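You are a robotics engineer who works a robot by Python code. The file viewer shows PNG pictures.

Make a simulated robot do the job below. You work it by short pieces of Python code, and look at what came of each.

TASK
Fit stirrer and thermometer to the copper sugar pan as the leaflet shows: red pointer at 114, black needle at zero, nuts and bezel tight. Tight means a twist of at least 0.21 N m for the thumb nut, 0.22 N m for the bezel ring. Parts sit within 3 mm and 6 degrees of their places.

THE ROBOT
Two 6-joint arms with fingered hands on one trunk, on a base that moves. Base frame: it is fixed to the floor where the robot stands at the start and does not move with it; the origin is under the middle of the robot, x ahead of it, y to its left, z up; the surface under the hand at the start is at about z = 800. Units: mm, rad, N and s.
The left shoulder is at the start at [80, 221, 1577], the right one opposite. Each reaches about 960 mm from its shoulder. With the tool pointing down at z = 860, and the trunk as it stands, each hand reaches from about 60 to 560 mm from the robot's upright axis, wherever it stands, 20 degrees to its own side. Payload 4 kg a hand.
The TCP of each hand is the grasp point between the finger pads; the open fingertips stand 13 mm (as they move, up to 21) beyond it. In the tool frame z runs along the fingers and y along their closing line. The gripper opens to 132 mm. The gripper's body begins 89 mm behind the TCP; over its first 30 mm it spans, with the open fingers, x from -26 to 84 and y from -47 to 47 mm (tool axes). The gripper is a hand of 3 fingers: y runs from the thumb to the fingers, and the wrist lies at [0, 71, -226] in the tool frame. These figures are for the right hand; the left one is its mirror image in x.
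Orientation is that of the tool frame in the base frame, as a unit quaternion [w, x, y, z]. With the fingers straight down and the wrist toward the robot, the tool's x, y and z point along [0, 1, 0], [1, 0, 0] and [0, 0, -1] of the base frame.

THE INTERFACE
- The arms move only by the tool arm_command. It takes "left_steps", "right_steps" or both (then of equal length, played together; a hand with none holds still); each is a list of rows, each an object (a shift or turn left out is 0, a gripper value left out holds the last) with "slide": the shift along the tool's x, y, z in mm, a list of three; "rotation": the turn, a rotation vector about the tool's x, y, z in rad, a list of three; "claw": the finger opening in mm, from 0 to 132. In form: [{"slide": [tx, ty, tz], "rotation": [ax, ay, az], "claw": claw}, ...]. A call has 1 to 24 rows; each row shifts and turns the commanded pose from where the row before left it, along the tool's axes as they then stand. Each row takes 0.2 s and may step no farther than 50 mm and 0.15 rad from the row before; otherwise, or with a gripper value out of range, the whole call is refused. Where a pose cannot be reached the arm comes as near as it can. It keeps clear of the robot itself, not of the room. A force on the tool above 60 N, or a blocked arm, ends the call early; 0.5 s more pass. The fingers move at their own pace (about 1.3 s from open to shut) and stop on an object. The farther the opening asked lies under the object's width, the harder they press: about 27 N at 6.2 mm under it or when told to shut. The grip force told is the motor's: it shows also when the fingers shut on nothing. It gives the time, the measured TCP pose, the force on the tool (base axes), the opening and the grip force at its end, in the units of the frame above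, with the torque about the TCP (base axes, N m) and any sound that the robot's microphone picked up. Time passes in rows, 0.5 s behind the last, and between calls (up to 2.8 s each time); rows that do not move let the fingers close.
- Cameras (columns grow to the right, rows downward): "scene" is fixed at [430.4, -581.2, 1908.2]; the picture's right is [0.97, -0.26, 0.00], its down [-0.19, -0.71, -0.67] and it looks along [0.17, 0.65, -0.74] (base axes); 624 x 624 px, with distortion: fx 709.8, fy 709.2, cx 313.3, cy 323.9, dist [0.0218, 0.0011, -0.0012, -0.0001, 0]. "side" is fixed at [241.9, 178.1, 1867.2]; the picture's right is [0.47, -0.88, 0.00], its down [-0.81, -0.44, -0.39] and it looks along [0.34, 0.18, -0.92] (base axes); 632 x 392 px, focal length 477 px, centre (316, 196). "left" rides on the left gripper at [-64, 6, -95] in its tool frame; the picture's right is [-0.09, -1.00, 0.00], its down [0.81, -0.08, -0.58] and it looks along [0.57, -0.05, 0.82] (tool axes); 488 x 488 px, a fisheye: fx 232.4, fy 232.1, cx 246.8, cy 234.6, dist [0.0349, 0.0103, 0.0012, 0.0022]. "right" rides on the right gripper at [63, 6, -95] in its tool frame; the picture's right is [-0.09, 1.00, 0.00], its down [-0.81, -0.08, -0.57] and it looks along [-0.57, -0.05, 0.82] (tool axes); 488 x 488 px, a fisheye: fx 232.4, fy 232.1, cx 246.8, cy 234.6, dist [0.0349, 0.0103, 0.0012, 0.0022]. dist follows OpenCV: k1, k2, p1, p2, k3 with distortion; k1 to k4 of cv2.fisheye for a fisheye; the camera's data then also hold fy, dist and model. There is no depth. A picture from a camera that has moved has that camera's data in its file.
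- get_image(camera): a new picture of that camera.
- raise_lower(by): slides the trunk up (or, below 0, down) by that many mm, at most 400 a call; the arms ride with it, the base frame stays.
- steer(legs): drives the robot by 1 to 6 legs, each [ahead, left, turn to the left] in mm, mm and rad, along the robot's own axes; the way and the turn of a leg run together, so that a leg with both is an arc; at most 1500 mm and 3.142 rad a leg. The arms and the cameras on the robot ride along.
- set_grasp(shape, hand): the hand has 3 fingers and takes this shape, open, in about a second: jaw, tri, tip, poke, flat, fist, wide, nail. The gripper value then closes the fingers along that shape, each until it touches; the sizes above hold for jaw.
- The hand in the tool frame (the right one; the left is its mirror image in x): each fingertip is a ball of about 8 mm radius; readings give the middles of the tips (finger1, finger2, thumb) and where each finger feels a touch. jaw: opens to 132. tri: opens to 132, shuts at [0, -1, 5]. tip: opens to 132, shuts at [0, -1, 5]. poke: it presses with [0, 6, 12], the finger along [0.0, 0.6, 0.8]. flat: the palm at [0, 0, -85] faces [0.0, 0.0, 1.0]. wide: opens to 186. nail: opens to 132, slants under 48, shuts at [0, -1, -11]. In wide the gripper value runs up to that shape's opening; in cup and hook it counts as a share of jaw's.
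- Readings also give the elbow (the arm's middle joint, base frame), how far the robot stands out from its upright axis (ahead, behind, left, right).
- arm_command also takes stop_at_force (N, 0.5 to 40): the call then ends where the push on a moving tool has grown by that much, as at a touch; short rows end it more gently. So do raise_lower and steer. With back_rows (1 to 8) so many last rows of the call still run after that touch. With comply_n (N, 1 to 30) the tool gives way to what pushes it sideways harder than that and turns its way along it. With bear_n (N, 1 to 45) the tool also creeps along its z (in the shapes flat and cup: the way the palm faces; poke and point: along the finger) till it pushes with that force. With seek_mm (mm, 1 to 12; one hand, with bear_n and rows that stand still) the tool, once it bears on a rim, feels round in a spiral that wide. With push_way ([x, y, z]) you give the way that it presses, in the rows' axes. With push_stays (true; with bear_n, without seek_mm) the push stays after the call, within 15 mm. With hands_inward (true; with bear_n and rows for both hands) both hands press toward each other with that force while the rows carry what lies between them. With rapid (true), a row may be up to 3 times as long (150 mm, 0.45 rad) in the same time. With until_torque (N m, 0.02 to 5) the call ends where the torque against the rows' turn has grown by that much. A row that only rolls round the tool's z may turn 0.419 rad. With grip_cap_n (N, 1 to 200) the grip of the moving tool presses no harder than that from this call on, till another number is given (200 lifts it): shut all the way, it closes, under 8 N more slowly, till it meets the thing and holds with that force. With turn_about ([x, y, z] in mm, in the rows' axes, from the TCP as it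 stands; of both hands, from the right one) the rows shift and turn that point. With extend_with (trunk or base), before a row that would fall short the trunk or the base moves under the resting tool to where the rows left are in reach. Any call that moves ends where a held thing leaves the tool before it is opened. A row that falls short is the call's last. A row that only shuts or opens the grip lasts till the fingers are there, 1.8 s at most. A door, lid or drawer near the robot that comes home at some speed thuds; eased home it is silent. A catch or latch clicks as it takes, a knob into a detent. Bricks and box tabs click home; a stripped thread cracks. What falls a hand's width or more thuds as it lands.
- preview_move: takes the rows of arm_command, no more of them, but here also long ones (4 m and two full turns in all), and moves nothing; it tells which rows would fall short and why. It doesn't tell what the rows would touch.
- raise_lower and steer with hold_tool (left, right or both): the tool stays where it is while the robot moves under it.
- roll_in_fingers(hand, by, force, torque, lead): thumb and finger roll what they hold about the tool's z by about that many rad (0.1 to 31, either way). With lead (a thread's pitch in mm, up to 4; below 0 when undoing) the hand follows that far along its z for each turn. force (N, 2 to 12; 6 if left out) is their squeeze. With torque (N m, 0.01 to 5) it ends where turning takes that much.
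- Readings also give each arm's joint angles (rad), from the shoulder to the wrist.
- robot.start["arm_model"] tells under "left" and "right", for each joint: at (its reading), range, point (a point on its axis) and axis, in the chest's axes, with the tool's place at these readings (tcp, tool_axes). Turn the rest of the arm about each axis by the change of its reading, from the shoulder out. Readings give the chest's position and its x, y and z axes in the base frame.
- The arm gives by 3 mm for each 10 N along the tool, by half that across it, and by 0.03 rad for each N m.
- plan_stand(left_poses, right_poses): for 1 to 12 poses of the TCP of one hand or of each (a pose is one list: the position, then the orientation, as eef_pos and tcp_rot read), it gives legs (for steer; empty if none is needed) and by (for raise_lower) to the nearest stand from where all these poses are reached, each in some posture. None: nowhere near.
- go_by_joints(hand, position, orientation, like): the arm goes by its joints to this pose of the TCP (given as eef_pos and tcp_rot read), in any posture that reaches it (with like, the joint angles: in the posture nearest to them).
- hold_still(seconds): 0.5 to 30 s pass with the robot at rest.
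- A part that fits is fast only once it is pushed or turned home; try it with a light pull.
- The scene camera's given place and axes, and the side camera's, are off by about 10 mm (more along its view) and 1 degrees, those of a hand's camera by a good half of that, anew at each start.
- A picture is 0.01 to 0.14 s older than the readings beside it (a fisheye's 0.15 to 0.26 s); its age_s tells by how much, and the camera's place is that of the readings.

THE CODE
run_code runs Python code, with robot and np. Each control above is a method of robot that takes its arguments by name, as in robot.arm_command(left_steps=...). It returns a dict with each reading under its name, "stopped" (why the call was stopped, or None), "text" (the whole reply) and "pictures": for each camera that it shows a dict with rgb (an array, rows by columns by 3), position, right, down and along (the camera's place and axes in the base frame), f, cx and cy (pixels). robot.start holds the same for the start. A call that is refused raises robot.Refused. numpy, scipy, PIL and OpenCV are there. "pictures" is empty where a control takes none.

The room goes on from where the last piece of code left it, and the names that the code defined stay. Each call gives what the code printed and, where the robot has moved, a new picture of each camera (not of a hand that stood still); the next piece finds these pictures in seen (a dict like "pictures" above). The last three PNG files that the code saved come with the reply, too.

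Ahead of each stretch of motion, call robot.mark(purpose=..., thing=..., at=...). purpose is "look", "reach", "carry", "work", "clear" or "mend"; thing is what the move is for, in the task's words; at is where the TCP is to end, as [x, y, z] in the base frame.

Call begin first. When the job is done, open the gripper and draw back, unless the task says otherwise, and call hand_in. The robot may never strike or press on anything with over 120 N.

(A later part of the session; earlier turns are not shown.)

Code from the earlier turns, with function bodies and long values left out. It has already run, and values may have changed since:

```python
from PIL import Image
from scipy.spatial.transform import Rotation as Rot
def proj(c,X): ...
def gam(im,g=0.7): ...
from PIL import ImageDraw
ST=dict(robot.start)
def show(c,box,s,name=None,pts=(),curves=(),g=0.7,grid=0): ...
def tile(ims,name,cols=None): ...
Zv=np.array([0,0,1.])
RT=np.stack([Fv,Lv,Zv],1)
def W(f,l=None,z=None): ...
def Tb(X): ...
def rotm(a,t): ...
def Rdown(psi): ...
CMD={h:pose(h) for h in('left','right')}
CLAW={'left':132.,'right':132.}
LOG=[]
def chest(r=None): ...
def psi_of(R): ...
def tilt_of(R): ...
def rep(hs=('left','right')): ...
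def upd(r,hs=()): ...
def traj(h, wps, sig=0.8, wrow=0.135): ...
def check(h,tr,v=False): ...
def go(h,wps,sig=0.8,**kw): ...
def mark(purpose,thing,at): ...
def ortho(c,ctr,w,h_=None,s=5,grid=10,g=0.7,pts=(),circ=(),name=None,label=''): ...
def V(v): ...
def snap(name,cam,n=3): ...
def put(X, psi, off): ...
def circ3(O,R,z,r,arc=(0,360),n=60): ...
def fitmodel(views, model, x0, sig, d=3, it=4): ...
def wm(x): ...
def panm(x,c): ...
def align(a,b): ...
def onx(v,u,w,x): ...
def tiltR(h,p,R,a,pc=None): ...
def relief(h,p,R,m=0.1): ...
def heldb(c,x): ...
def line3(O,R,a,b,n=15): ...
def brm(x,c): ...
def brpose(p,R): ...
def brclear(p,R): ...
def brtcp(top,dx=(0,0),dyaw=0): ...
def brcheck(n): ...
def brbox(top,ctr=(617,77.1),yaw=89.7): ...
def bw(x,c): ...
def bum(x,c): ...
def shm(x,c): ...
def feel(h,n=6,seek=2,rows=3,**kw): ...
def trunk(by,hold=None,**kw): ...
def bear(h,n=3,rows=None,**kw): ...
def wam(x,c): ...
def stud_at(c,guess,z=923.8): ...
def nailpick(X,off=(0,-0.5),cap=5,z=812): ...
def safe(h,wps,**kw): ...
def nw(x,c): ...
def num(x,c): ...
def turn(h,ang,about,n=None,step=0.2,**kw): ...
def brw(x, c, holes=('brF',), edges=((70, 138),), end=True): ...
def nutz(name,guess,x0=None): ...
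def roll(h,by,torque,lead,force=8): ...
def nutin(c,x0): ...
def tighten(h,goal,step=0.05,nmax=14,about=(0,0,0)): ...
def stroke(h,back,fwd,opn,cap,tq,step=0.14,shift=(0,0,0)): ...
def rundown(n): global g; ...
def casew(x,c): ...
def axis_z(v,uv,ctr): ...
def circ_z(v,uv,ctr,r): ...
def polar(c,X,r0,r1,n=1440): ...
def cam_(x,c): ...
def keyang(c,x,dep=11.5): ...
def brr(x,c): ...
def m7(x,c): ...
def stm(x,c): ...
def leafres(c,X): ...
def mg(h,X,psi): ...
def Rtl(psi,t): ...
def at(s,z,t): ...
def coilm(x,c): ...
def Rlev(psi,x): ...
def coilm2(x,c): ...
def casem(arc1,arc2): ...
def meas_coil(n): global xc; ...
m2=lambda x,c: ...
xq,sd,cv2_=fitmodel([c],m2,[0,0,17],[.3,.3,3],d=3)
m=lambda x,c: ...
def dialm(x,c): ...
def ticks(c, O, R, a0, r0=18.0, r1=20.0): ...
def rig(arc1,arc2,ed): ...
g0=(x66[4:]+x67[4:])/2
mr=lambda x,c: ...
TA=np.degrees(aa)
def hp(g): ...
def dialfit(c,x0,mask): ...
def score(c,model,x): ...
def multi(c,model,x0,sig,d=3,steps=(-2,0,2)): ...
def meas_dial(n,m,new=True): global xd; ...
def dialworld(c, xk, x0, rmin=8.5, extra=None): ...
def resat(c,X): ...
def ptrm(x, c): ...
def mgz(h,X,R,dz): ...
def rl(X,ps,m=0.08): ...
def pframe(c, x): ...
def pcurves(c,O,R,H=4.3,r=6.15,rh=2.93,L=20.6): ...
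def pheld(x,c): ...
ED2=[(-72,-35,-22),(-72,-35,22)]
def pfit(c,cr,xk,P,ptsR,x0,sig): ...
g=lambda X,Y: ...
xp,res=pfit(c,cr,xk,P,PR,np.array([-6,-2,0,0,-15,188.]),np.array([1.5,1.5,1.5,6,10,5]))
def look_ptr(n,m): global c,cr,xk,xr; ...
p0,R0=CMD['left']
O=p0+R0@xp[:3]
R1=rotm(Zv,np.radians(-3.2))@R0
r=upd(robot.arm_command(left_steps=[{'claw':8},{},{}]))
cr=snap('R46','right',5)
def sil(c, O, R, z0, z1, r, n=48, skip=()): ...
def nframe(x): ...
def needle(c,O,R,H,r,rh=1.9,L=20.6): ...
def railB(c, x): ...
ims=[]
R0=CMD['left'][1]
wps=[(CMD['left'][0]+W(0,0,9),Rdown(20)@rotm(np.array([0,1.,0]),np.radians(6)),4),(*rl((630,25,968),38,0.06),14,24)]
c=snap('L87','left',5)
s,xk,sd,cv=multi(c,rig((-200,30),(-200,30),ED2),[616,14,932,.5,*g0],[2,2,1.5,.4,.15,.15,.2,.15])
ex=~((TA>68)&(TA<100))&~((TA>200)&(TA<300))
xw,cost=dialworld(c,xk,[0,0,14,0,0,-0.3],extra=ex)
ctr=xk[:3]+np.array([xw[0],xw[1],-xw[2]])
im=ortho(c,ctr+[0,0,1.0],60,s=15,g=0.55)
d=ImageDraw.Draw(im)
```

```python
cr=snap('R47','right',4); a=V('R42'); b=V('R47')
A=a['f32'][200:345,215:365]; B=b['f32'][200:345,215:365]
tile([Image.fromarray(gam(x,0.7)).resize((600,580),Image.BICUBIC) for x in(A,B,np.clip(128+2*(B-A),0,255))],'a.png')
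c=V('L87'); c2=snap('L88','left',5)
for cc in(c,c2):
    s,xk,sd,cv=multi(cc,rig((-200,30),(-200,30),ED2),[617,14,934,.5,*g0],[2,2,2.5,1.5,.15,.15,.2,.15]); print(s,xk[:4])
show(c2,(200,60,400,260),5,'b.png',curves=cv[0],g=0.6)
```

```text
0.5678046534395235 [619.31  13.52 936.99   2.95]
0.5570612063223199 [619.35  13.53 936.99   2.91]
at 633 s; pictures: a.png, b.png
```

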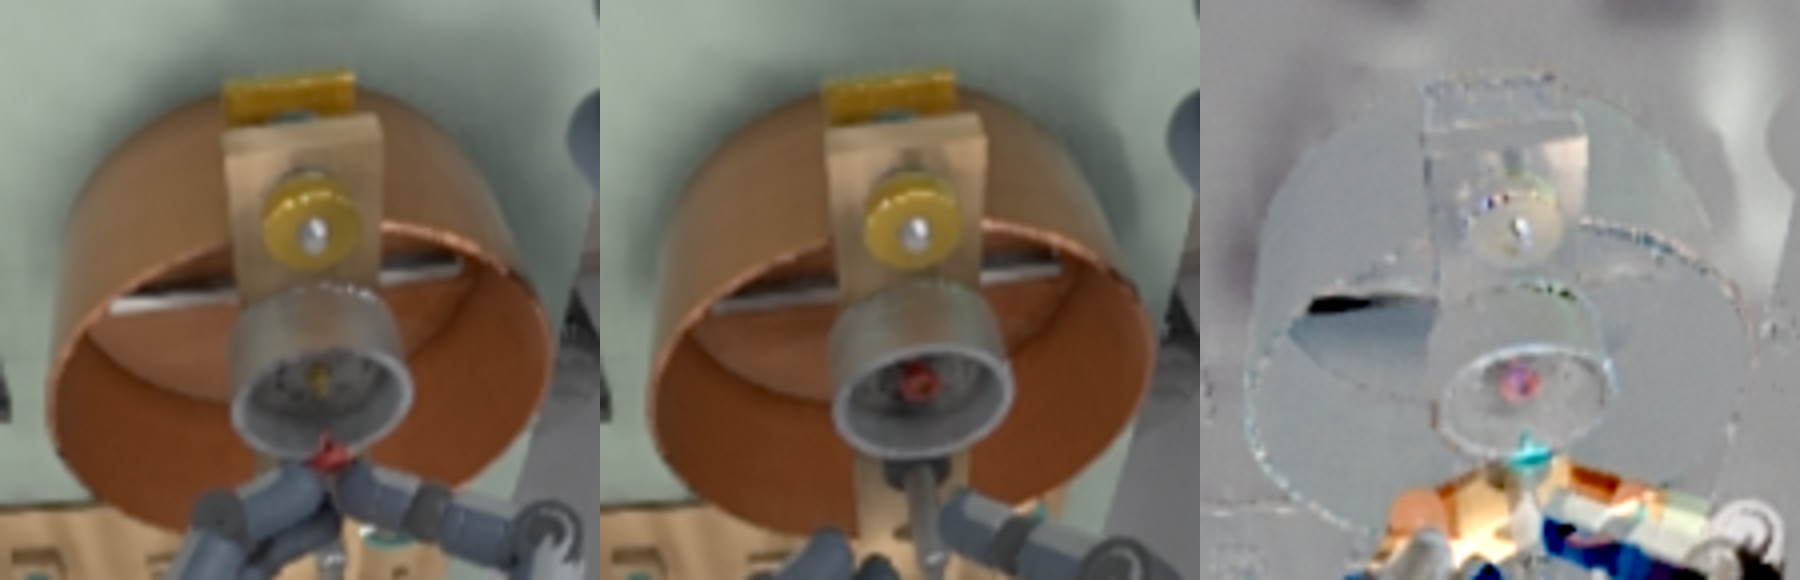

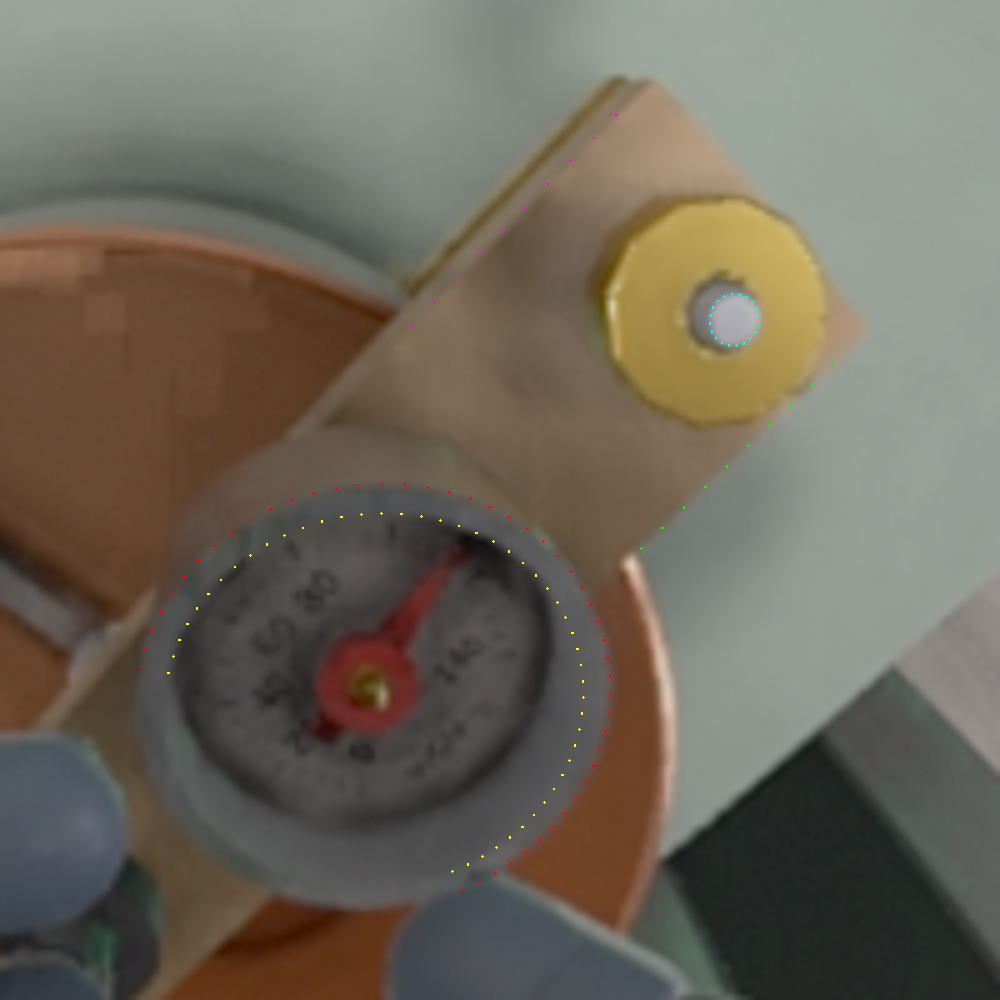

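```python
pc,Rc=chest()
def Rr(psi,pitch,roll): return Rdown(psi)@Rot.from_rotvec(np.radians([pitch,roll,0])).as_matrix()
print([(ps,round(mg('left',(688,450,818),Rr(ps,0,30))[0],2),round(mg('left',(688,450,845),Rr(ps,0,10))[0],2)) for ps in(150,160,170,180)])
mark('reach','black needle',W(687,450,814))
Rh=Rr(165,0,12); p,_=put([687,456,842],Rh,(-6,-1.5,0))
wps=[(*rl((690,90,970),70),28,20),(W(705,230,935),Rdown(105),40),(W(695,380,885),Rdown(145),38),(p+Zv*10,Rh,20),(p,Rh,8)]
tr=traj('left',wps,1.0,wrow=0.145); print(len(tr),check('left',tr))
r=safe('left',wps,sig=1.0,wrow=0.145); print(ST['left_fingertips'])
c=snap('L89','left',5); show(c,(190,160,310,290),8,'a.png',g=0.5); ortho(c,(685,445,817.3),70,s=12,g=0.5,grid=5,name='b.png')
```

```text
[(150, -1, np.float64(0.72)), (160, -1, np.float64(0.81)), (170, np.float64(0.1), np.float64(0.89)), (180, np.float64(0.23), np.float64(0.87))]
21 0.15166208067820786
left T [684.8 452.  843.5] psi 164.9 tilt 12.2 d_cmd [0.7 1.3 0.3] 0.3 deg F [-1.5  0.6  0.6] Tq [-0.02 -0.    0.  ] gap 19.7 grip 0.1
[[-12.0, 18.1, -10.8], [12.2, 17.6, -11.5], [0.1, -18.9, -10.9]]
at 637 s; pictures: scene, left, side, a.png, b.png
```

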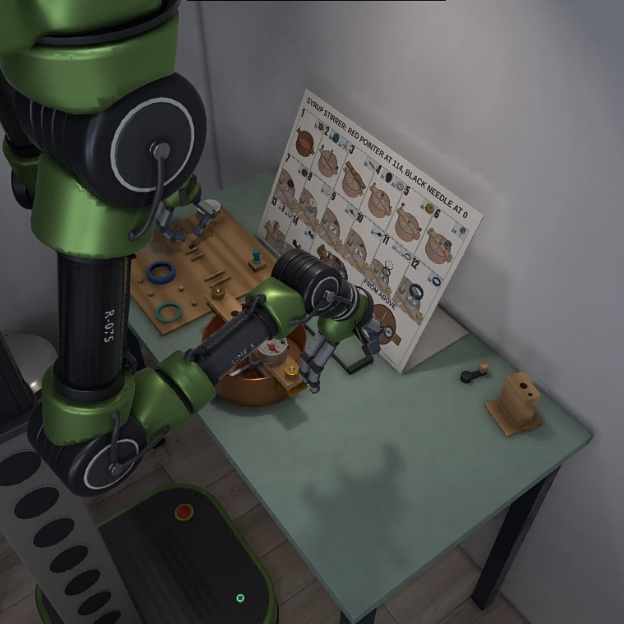

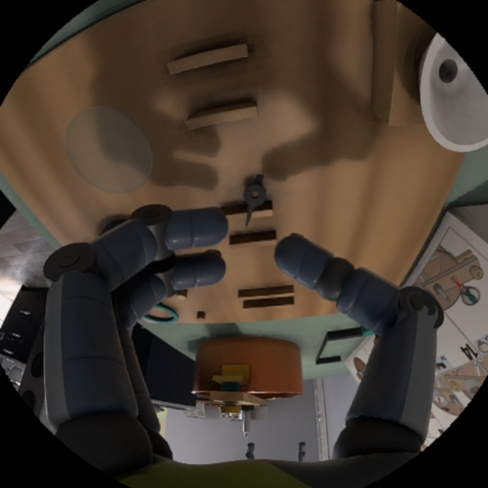

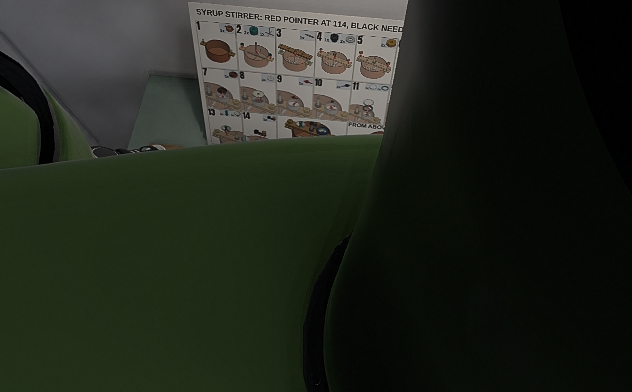

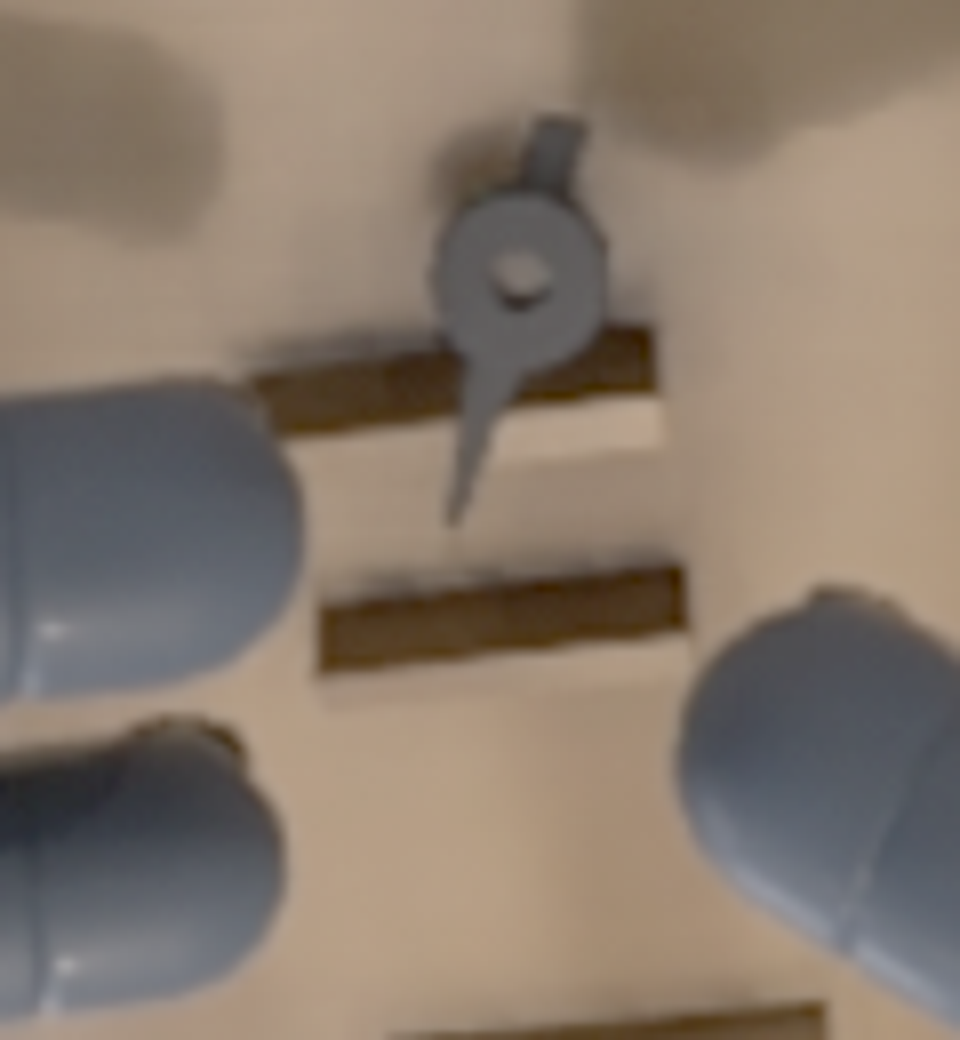

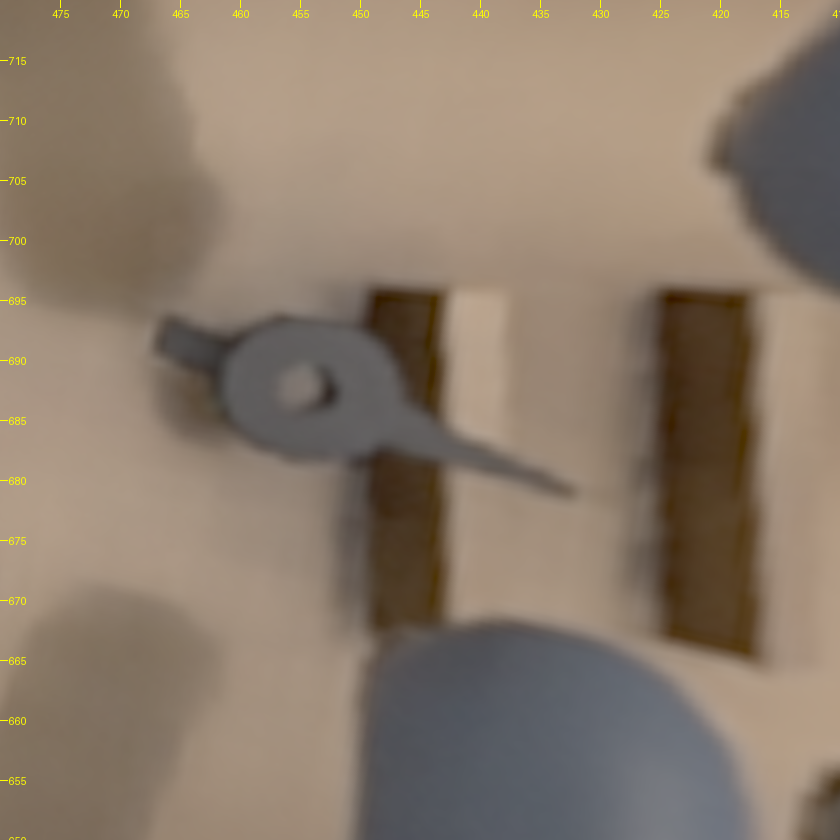

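```python
c=V('L89'); g8_=lambda X,Y:np.array([(X+.5)/8-.5+190,(Y+.5)/8-.5+160])
def rails(x,c):
    # x: far end f, l of the needle rail's left face, top z, yaw, spacing, height
    B=RT@rotm(Zv,np.radians(x[3])); O=W(x[:3]); s,h=x[4],x[5]; out=[]
    out+=[line3(O,B,(-9,0,0),(-1,0,0),6),line3(O,B,(-26,0,0),(-18,0,0),6),line3(O,B,(-26,0,-h),(-16,0,-h),6),line3(O,B,(0,0,-1),(0,0,-h+1),4)]
    out+=[line3(O,B,(-29,-s,0),(-1,-s,0),12),line3(O,B,(-28,-s,-h),(-1,-s,-h),12),line3(O,B,(0,-s,-1),(0,-s,-h+1),4),line3(O,B,(-32,-s,-1),(-32,-s,-h+1),4)]
    return out
xrl,sd,cvr=fitmodel([c],rails,[696,443,817.4,0,26,8.3],[2,2,2,1,.1,.3],d=2.5); print(xrl,sd)
def nfit(c,xrl,x0):
    zt=xrl[2]-xrl[5]
    def pose_(x):
        # x: hub f,l, yaw, H, r, hole r; tilt and height follow from the two supports
        t=np.radians(22)
        for i in range(20):
            d=(x[1]-xrl[1])/abs(np.sin(np.radians(x[2]))); t=np.arctan2(xrl[5],d+10.6*np.cos(t))
        return [x[0],x[1],zt+10.6*np.sin(t),x[2],np.degrees(t),0]
    def m(x,c):
        O,R=nframe(pose_(x)); H,r=x[3],x[4]
        return [circ3(O,R,H,r,[(30,330)],n=40),circ3(O,R,H,x[5],n=16),line3(O,R,(9,1.6,.8),(19,.6,.8),8),line3(O,R,(9,-1.6,.8),(19,-.6,.8),8),line3(O,R,(20.6,-.2,.6),(20.6,.2,.6),2),line3(O,R,(-10.6,-1.2,.6),(-10.6,1.2,.6),3),line3(O,R,(-10,1.75,.8),(-7,1.75,.8),3),line3(O,R,(-10,-1.75,.8),(-7,-1.75,.8),3)]
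    s,x,sd,cv=multi(c,m,x0,[2,2,4,.5,.2,.2],d=2,steps=(-1,0,1)); return np.array(pose_(x)),x,cv,s
xn,x_,cv,s=nfit(c,xrl,[687.5,452.5,-112,4.5,6,2]); print(s,xn,x_)
show(c,(215,165,285,250),12,'a.png',curves=cv[0]+cvr[0],g=0.5)
ims=[]
for v in('L68','L69','L70'):
    cc=V(v); O,R=nframe(xn); u=proj(cc,O); ims.append(show(cc,(u[0]-25,u[1]-18,u[0]+30,u[1]+18),11,curves=[proj(cc,a) for a,b in needle(cc,O,R,x_[3],x_[4])],g=0.5))
tile(ims,'b.png')
```

```text
[695.62 442.41 816.64   0.49  26.06   8.02] [0.14 0.59 0.6  0.35 0.09 0.15]
0.5828362459637962 [ 687.06  452.23  812.45 -114.07   21.23    0.  ] [ 687.06  452.23 -114.07    4.6     6.26    1.96]
at 637 s; pictures: a.png, b.png
```

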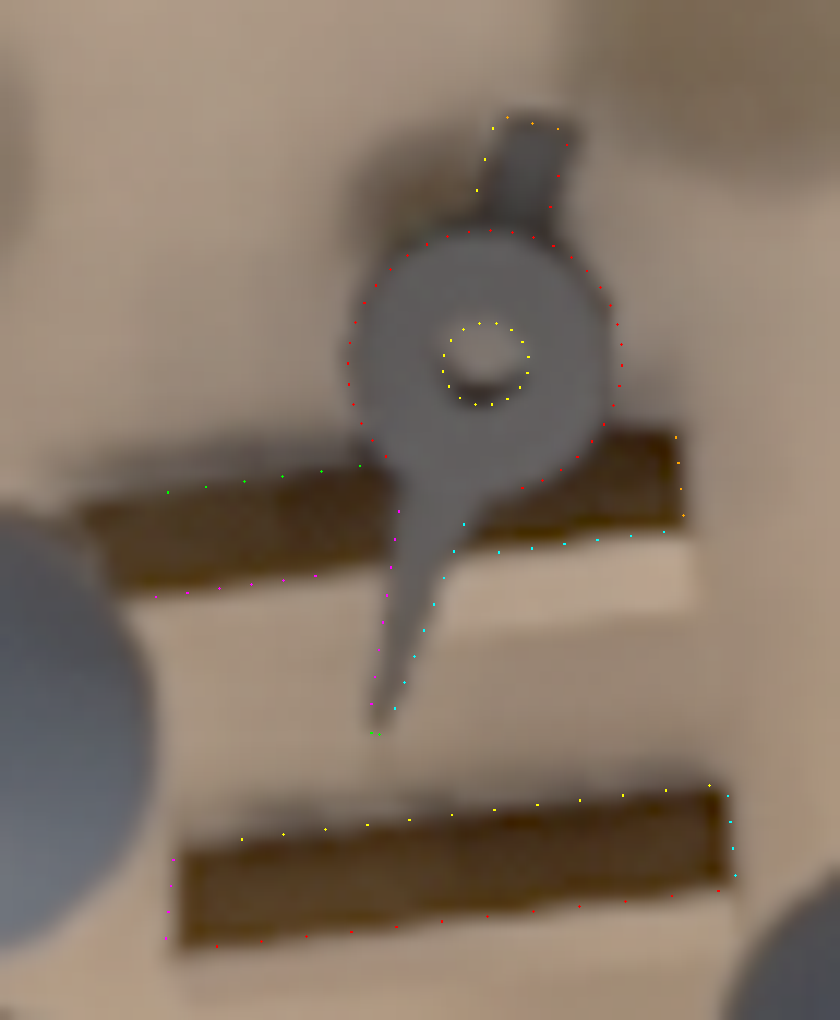

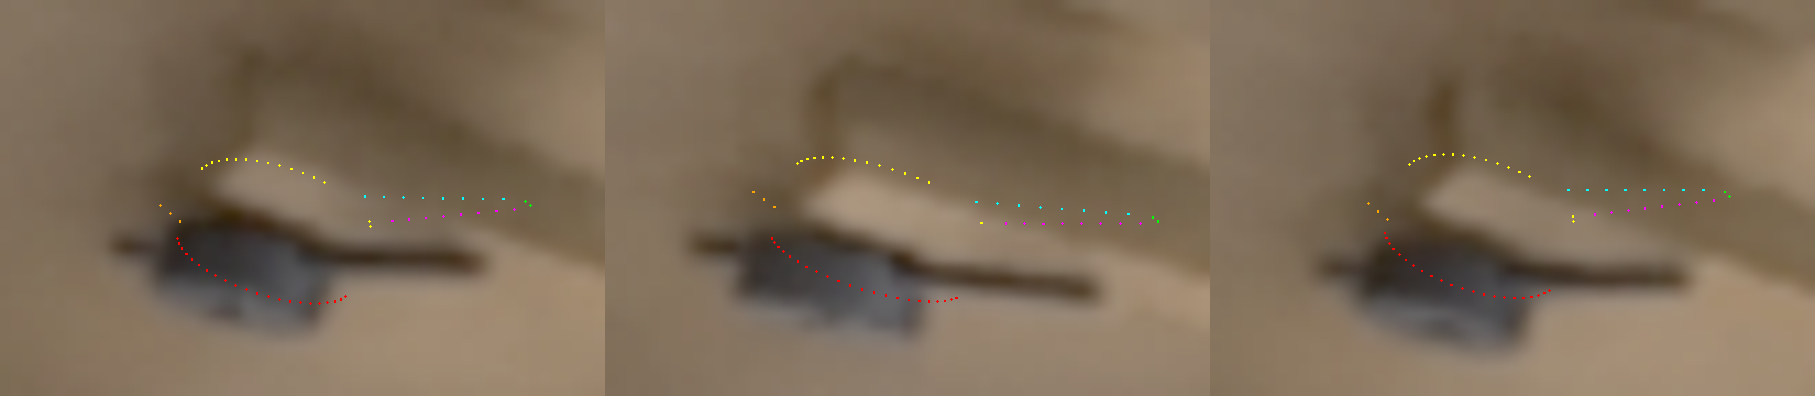

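```python
def nframe2(x,xrl):
    # x: f of hub, distance down the slope from the rail edge, blade angle in the plane (0 = straight up the slope)
    drop=x[1]+10.6*np.cos(np.radians(x[2]))+1.75*abs(np.sin(np.radians(x[2]))); t=np.arcsin(xrl[5]/drop)
    B=RT@rotm(Zv,np.radians(xrl[3]-90))@rotm(np.array([0,-1.,0]),t)   # x up the slope
    O=W(xrl[:3])+B[:,1]*(x[0]-xrl[0])-B[:,0]*x[1]; return O,B@rotm(Zv,np.radians(x[2])),np.degrees(t)
def nm2(xrl,arcs=[(30,330)]):
    def m(x,c):
        O,R,t=nframe2(x,xrl); H,r=x[3],x[4]
        return [circ3(O,R,H,r,arcs,n=40),circ3(O,R,H,x[5],n=16),line3(O,R,(9,1.6,.8),(19,.6,.8),8),line3(O,R,(9,-1.6,.8),(19,-.6,.8),8),line3(O,R,(20.6,-.2,.6),(20.6,.2,.6),2),line3(O,R,(-10.6,-1.2,.6),(-10.6,1.2,.6),3),line3(O,R,(-10,1.75,.8),(-7,1.75,.8),3),line3(O,R,(-10,-1.75,.8),(-7,-1.75,.8),3)]
    return m
s,xn,sd,cv=multi(c,nm2(xrl),[687.5,9.5,-22,4.6,6.15,2],[2,2,4,.5,.2,.2],d=2,steps=(-1,0,1)); O,R,t=nframe2(xn,xrl); print(s,xn,sd,t,Tb(O),Tb(R[:,0]),Tb(R[:,2]))
show(c,(215,165,285,250),12,'a.png',curves=cv[0],g=0.5)
ims=[]
for v in('L68','L69','L70','L54','L55','L57'):
    cc=V(v); u=proj(cc,O); ims.append(show(cc,(u[0]-25,u[1]-18,u[0]+30,u[1]+18),11,curves=[proj(cc,a) for a,b in needle(cc,O,R,xn[3],xn[4])]+[proj(cc,line3(W(xrl[:3]),RT,(-32,0,0),(0,0,0))[0])],g=0.5))
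tile(ims,'b.png',3)
```

```text
0.6395248207705269 [687.57  10.78 -23.65   4.96   6.22   2.02] [0.07 0.12 0.35 0.38 0.06 0.08] 22.24470086196213 [687.48 452.31 812.56] [-0.39 -0.85  0.35] [-0.    0.38  0.93]
at 637 s; pictures: a.png, b.png
```

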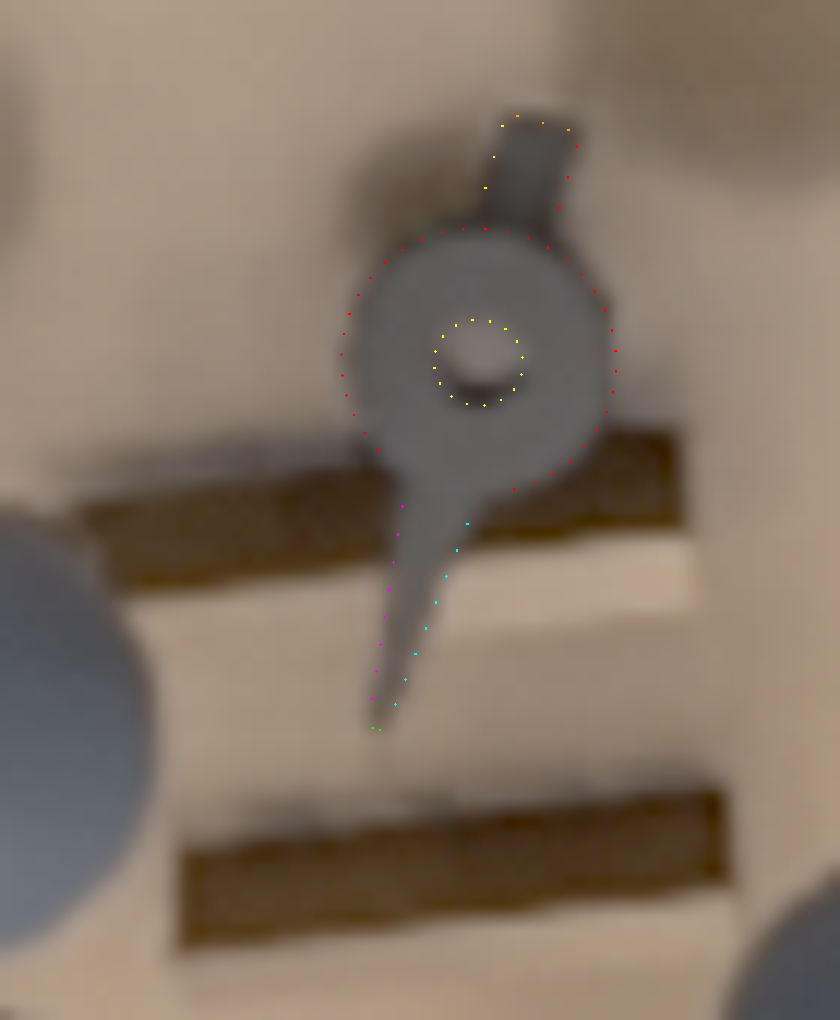

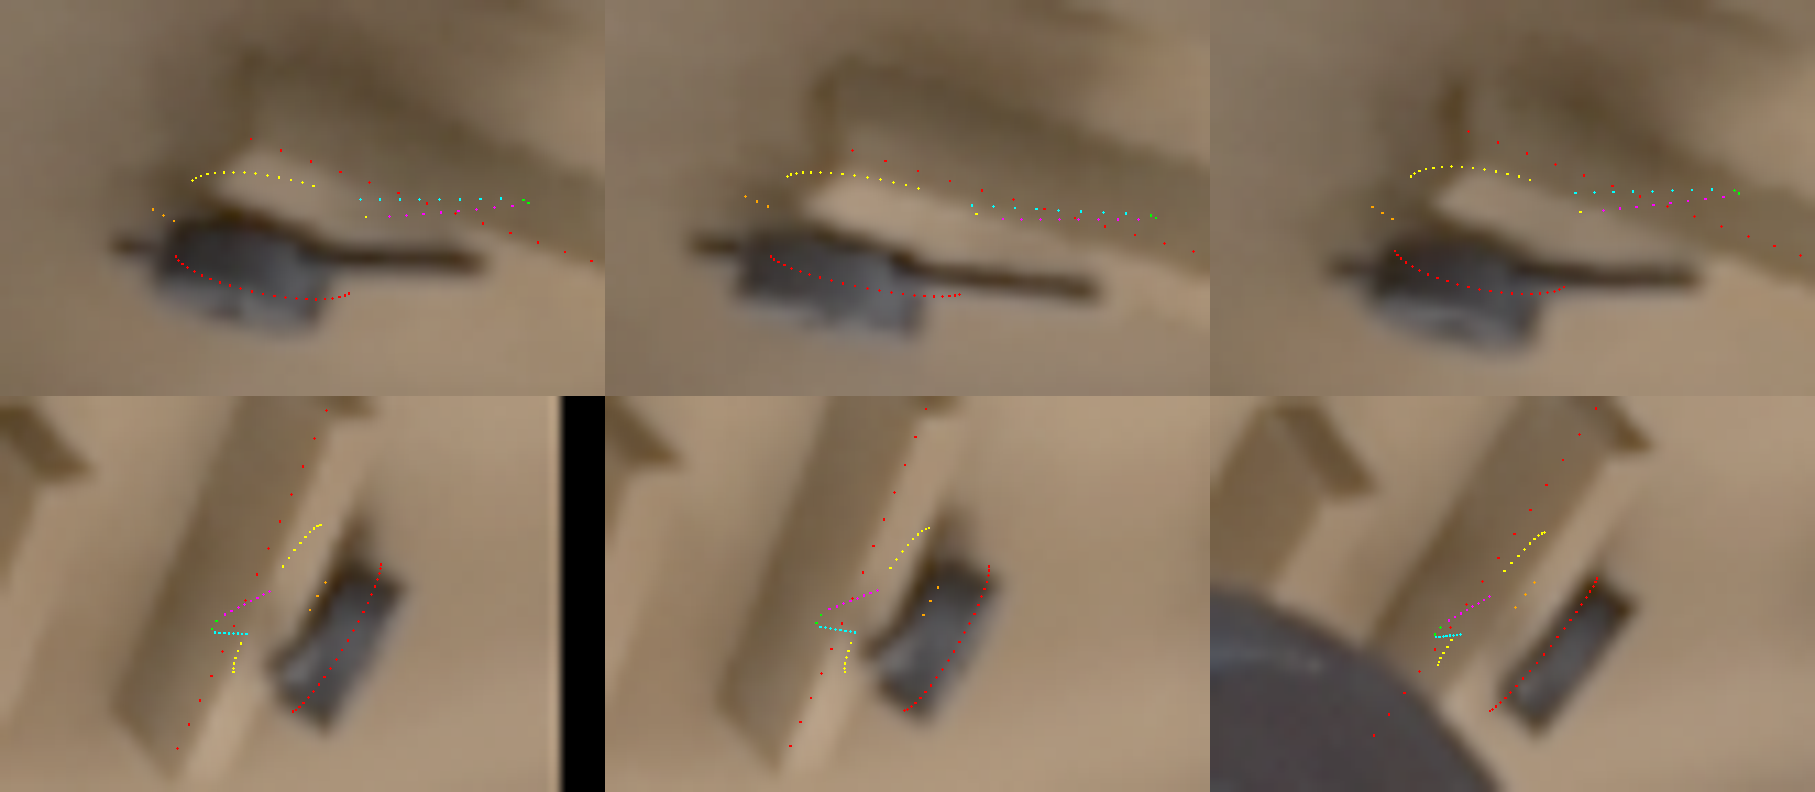

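```python
On,Rn,t=nframe2(xn,xrl)
Rtool=np.stack([Rn[:,0],-Rn[:,1],-Rn[:,2]],1)@Rot.from_rotvec(np.radians([2.5,-1.5,0])).as_matrix()
hub_t=np.array([-6.2,-1.7,0.1]); pg=On-Rtool@hub_t
print(Tb(pg),psi_of(Rtool),tilt_of(Rtool),mg('left',Tb(pg),Rtool))
zt=xrl[2]-xrl[5]
for gap in(16,1):
    yf=gap/2+8.2; yt=-(gap/2+9.5)
    pts={'near nail out':(-17,yf-4.6,-2.4),'near nail in':(-7,yf-4.6,-2.4),'near link':(-17,yf+12,-6.5),'near joint':(-21,yf+20,-13.5),'thumb nail lo':(-5,yt+2,-.8),'thumb nail hi':(5,yt+2,-.8),'far nail':(7,yf-4.6,-2.4),'far link':(7,yf+12,-6.5)}
    for k,v in pts.items():
        X=Tb(pg+Rtool@np.array(v)); print(gap,k,X.round(1),'over tray %.1f'%(X[2]-zt),'over rail top %.1f'%(X[2]-xrl[2]))
print('camera',Tb(pg+Rtool@np.array([-70,6,-95])))
```

```text
[683.48 447.6  814.32] 159.28600832884922 22.054159199661925 (np.float64(0.2654243778401042), array([ 0.88,  0.23,  0.76,  1.04, -1.23,  1.5 ]))
16 near nail out [679.4 467.2 808.8] over tray 0.2 over rail top -7.8
16 near nail in [675.5 458.5 812.1] over tray 3.4 over rail top -4.6
16 near link [663.9 474.4 809.4] over tray 0.8 over rail top -7.2
16 near joint [657.8 483.3 813.1] over tray 4.5 over rail top -3.5
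16 thumb nail lo [699.6 446.8 816.4] over tray 7.8 over rail top -0.2
16 thumb nail hi [695.7 438.2 819.7] over tray 11.0 over rail top 3.0
16 far nail [670.  446.5 816.6] over tray 8.0 over rail top -0.1
16 far link [654.5 453.8 817.2] over tray 8.6 over rail top 0.5
1 near nail out [686.3 464.6 810.3] over tray 1.7 over rail top -6.4
1 near nail in [682.3 455.9 813.5] over tray 4.9 over rail top -3.1
1 near link [670.8 471.8 810.9] over tray 2.3 over rail top -5.8
1 near joint [664.7 480.7 814.5] over tray 5.9 over rail top -2.1
1 thumb nail lo [692.7 449.4 815. ] over tray 6.4 over rail top -1.6
1 thumb nail hi [688.8 440.8 818.2] over tray 9.6 over rail top 1.6
1 far nail [676.8 443.9 818. ] over tray 9.4 over rail top 1.4
1 far link [661.4 451.2 818.6] over tray 10.0 over rail top 2.0
camera [700.4  545.26 878.64]
at 637 s; pictures: none, as the robot has not moved
```

```python
import inspect
rep()
print(Tb(pg),psi_of(Rtool),tilt_of(Rtool), Tb(On) if On[0]<500 else On)
```

```text
left T [684.8 452.  843.5] psi 164.9 tilt 12.2 d_cmd [0.7 1.3 0.3] 0.3 deg F [-1.5  0.6  0.6] Tq [-0.02 -0.    0.  ] gap 19.7 grip 0.1
right T [ 648.6 -149.5 1013.8] psi 177.7 tilt 0.1 d_cmd [-1.4  0.5  1.6] 0.3 deg F [ 1.  -0.7 -0.5] Tq [0. 0. 0.] gap 110.0 grip 0.0
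[683.48 447.6  814.32] 159.28600832884922 22.054159199661925 [687.48 452.31 812.56]
at 637 s; pictures: none, as the robot has not moved
```

```python
c=snap('L90','left',4)
s,xn2,sd,cv=multi(c,nm2(xrl),xn,[1.5,1.5,4,.4,.1,.1],d=2,steps=(-1,0,1))
print(s,xn2,sd)
O2,R2,t2=nframe2(xn2,xrl); print(Tb(O2),t2,Tb(R2[:,0]),Tb(R2[:,2]))
uv=proj(c,O2); print(uv)
show(c,(uv[0]-60,uv[1]-60,uv[0]+60,uv[1]+60),8,'a.png',curves=cv[0],g=0.5)
show(c,(0,0,488,488),2,'b.png',g=0.6)
print(ST['left_fingertips'])
```

```text
0.6577578662617489 [687.58  10.81 -23.66   5.16   6.21   2.01] [0.06 0.11 0.34 0.32 0.05 0.06]
[687.49 452.35 812.55] 22.207086117786783 [-0.39 -0.85  0.35] [-0.    0.38  0.93]
[254.9  192.41]
[[-12.0, 18.1, -10.8], [12.2, 17.6, -11.5], [0.1, -18.9, -10.9]]
at 637 s; pictures: a.png, b.png
```

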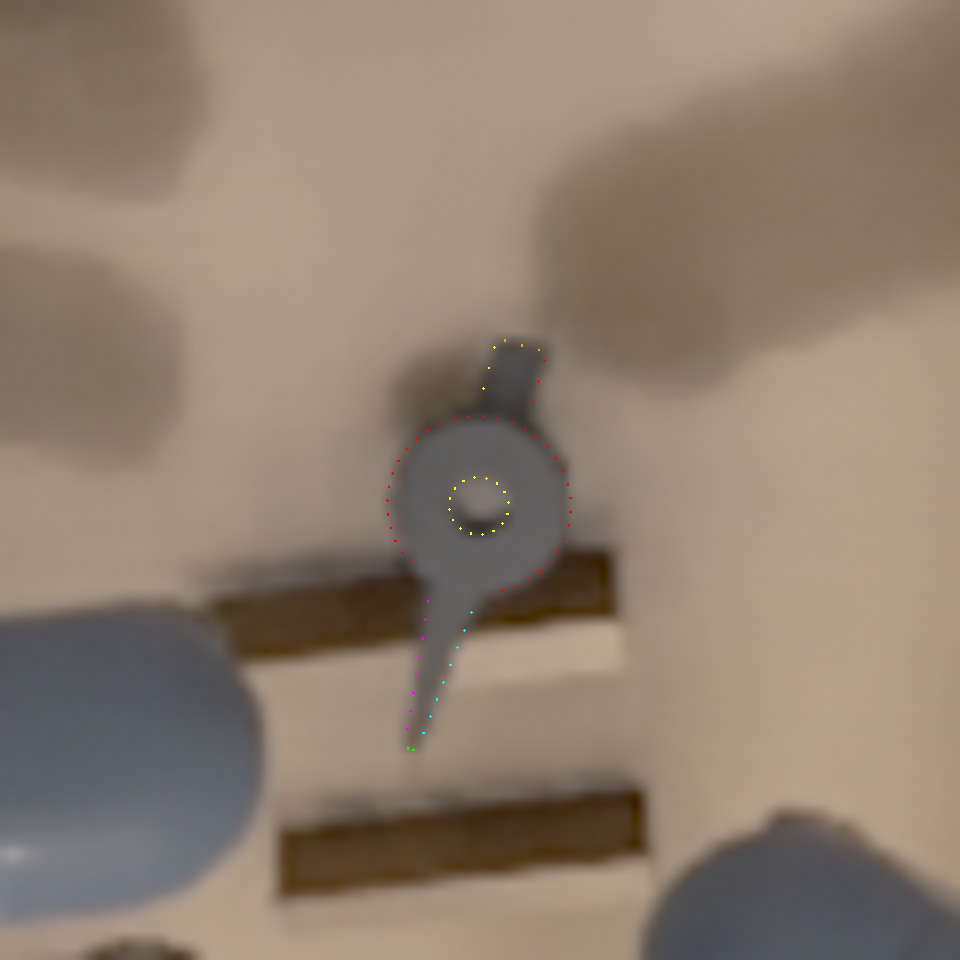

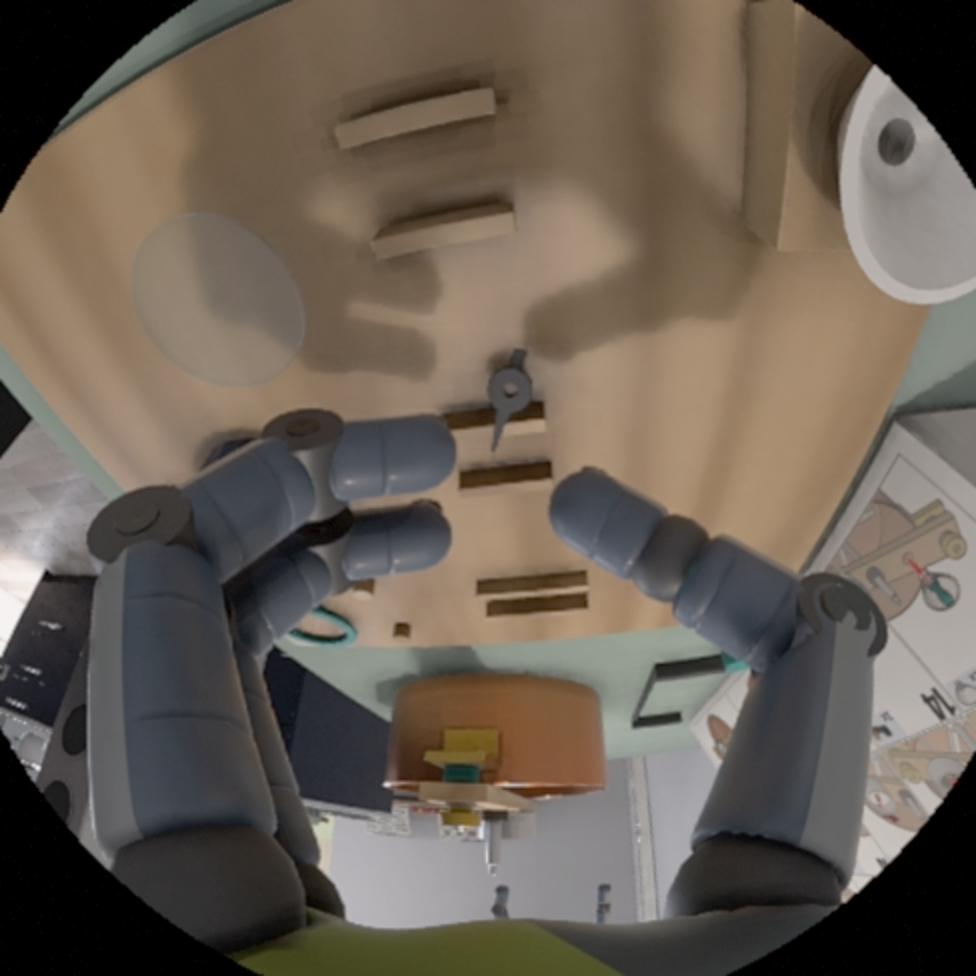

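```python
tips=[(l['left_finger_gap'],l['left_fingertips']) for l in LOG if 'left_fingertips' in l and l['left_fingertips'][0][2]<-8]
seen_=set()
for g_,t in tips[-40:]:
    k=round(g_)
    if k not in seen_: seen_.add(k); print(g_,t)
def clr(p,R,op):
    yf=8+op/2; yt=-8.9-op/2; out={}
    pts={'nearF out':(-17,yf-4.6,-2.4),'nearF in':(-7,yf-4.6,-2.4),'farF in':(7,yf-4.6,-3),'farF out':(17,yf-4.6,-3),'th-':(-5,yt+2.2,0.1),'th+':(5,yt+2.2,0.1)}
    for k,v in pts.items(): print(k,Tb(p+R@np.array(v)).round(1))
    for k,v in {'nearB':(-12,yf,-10.8),'farB':(12,yf,-11.5),'thB':(0,yt,-10.9)}.items(): print(k,Tb(p+R@np.array(v)).round(1))
clr(pg,Rtool,13)
print('tray z',xrl[2]-xrl[5])
print((O2-pg)@Rtool, R2.T@Rtool)
```

```text
44.2 [[-11.3, 29.6, -10.5], [12.0, 28.8, -11.4], [-0.7, -30.9, -12.2]]
30.6 [[-12.5, 22.5, -10.9], [11.9, 22.5, -11.2], [-0.5, -22.9, -13.3]]
39.5 [[-11.6, 27.4, -11.4], [10.9, 27.8, -11.2], [0.6, -26.9, -13.2]]
47.1 [[-12.7, 31.9, -10.2], [12.4, 31.7, -9.7], [-0.1, -32.9, -11.6]]
32.1 [[-12.1, 23.9, -11.2], [12.4, 23.9, -11.1], [-0.4, -23.8, -13.4]]
30.1 [[-11.9, 23.4, -11.2], [12.2, 22.5, -11.0], [-0.2, -23.9, -11.6]]
35.9 [[-12.1, 25.4, -11.1], [12.0, 26.5, -11.8], [0.0, -25.9, -11.9]]
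45.8 [[-12.9, 30.8, -11.2], [11.5, 30.4, -10.4], [0.2, -31.8, -11.5]]
34.3 [[-12.3, 24.3, -10.7], [11.5, 26.3, -11.1], [0.1, -26.4, -11.2]]
42.3 [[-12.3, 28.9, -10.8], [11.7, 28.9, -10.9], [0.8, -30.5, -12.0]]
19.8 [[-12.7, 17.7, -10.8], [12.0, 18.2, -10.8], [0.1, -19.5, -12.3]]
1.1 [[-11.4, 10.5, -10.1], [11.9, 6.1, -11.8], [0.3, -9.6, -12.3]]
0.3 [[-11.4, 10.5, -10.1], [11.9, 6.1, -11.8], [0.3, -9.6, -12.3]]
7.0 [[-11.9, 13.3, -9.9], [12.6, 11.5, -10.1], [0.3, -13.0, -10.5]]
23.8 [[-12.0, 19.9, -10.9], [11.1, 20.3, -10.8], [0.1, -20.9, -13.0]]
nearF out [680.9 466.6 809.2]
nearF in [677.  458.  812.4]
farF in [671.5 446.1 817.5]
farF out [667.5 437.5 820.7]
th- [697.6 447.3 815.2]
th+ [693.6 438.7 818.4]
nearB [674.3 467.  817.7]
farB [664.8 446.6 826.1]
thB [697.  446.3 827.4]
tray z 808.6145757636313
[-6.24 -1.69  0.09] [[ 1.   -0.   -0.03]
 [ 0.   -1.    0.04]
 [-0.03 -0.04 -1.  ]]
at 637 s; pictures: none, as the robot has not moved
```

```python
mark('reach','black needle',pg)
p1=pg-Rtool[:,2]*6
r=go('left',[(pg-Rtool[:,2]*16,Rtool,8,14),(p1,Rtool,5,14)],sig=0.6)
print(ST['left_fingertips'])
c=snap('L91','left',4)
# rail in this picture
xr_,sd,cv=fitmodel([c],rails,xrl,[2,2,2,.4,.1,.1],d=3,it=5); print(xr_)
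s,xn2,sd,cv2=multi(c,nm2(xr_),xn,[1.5,1.5,4,.4,.1,.1],d=2,steps=(-1,0,1)); print(s,xn2)
O2,R2,t2=nframe2(xn2,xr_); print(Tb(O2),t2,(O2-CMD['left'][0])@CMD['left'][1])
uv=proj(c,O2)
show(c,(uv[0]-60,uv[1]-50,uv[0]+60,uv[1]+70),8,'a.png',curves=cv2[0]+cv[0],g=0.5)
```

```text
left T [684.4 451.1 817.8] psi 159.0 tilt 21.9 d_cmd [ 1.2  1.2 -2.1] 0.3 deg F [0.3 0.1 0.6] Tq [ 0.01 -0.    0.01] gap 13.3 grip 0.1
[[-11.7, 15.1, -11.6], [12.0, 14.5, -11.3], [0.2, -15.9, -12.1]]
[696.55 441.55 818.65   1.13  26.14   8.  ]
0.4439121258445044 [688.33  10.53 -23.31   4.61   6.31   1.77]
[688.14 451.11 814.63] 22.444700023108226 [-4.76 -3.11  4.66]
at 639 s; pictures: scene, left, side, a.png
```

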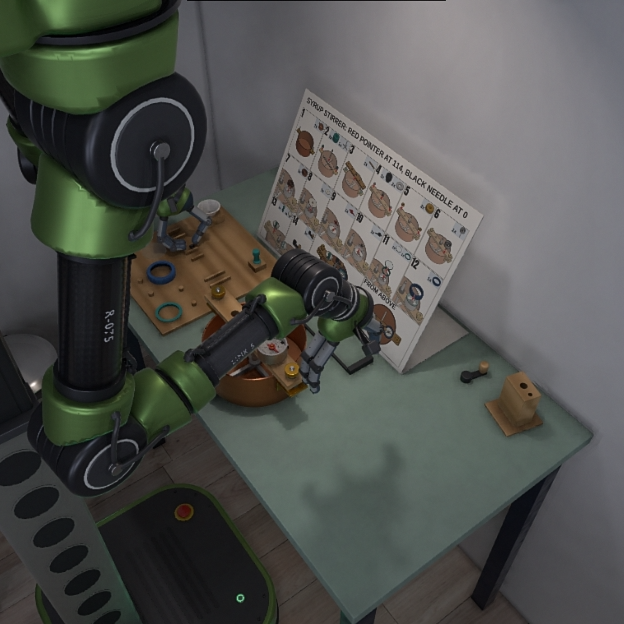

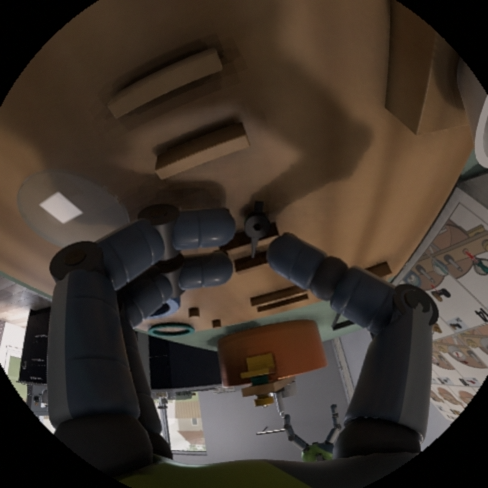

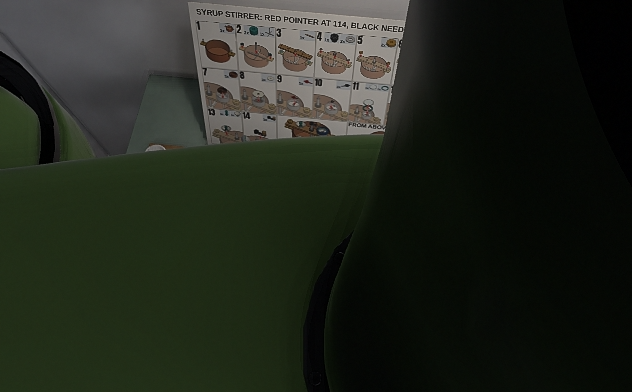

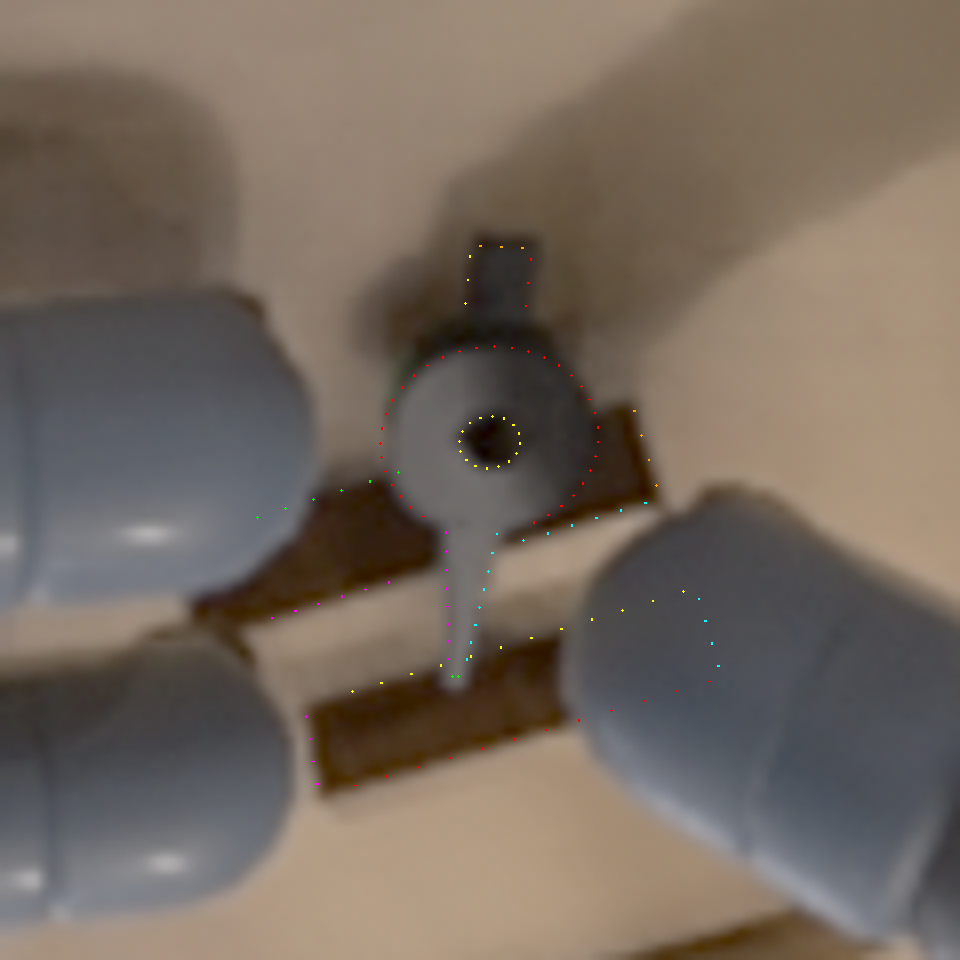

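```python
p2=CMD['left'][0]+Rtool@np.array([1.6,-1.2,4.0])
r=go('left',[(p2,Rtool,3,13)],sig=0.5,stop_at_force=3)
print(ST['left_fingertips'])
c=snap('L92','left',4)
xr_,sd,cv=fitmodel([c],rails,xr_,[2,2,2,.4,.1,.1],d=3,it=5); print(xr_)
s,xn2,sd,cv2_=multi(c,nm2(xr_),xn2,[1.5,1.5,4,.4,.1,.1],d=2,steps=(-1,0,1)); print(s,xn2)
O2,R2,t2=nframe2(xn2,xr_); print(Tb(O2),t2,(O2-CMD['left'][0])@CMD['left'][1])
uv=proj(c,O2)
show(c,(uv[0]-60,uv[1]-50,uv[0]+60,uv[1]+70),8,'a.png',curves=cv2_[0]+cv[0],g=0.5)
```

```text
left T [685.5 447.3 816.8] psi 159.0 tilt 21.9 d_cmd [ 1.6  0.7 -0.1] 0.3 deg F [-0.6 -0.1 -1. ] Tq [ 0.02 -0.04  0.02] gap 13.3 grip 0.1
[[-11.7, 15.1, -11.6], [12.0, 14.5, -11.3], [0.2, -15.9, -12.1]]
Traceback (most recent call last):
  File "code178", line 5, in <module>
    xr_,sd,cv=fitmodel([c],rails,xr_,[2,2,2,.4,.1,.1],d=3,it=5); print(xr_)
              ~~~~~~~~^^^^^^^^^^^^^^^^^^^^^^^^^^^^^^^^^^^^^^^^^
  File "code23", line 16, in fitmodel
    E=[edges(c,*pts(x,c),max(1.5,d/(1+k*0.5))) for c in views]
       ~~~~~^^^^^^^^^^^^^^^^^^^^^^^^^^^^^^^^^^
  File "code23", line 8, in edges
    I=np.sqrt(np.clip(cv2.remap(c['f32'],g[...,0],g[...,1],cv2.INTER_CUBIC),1,255))*16
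                      ^^^^^^^^^
AttributeError: 'list' object has no attribute 'remap'
at 640 s; pictures: scene, left, side
```

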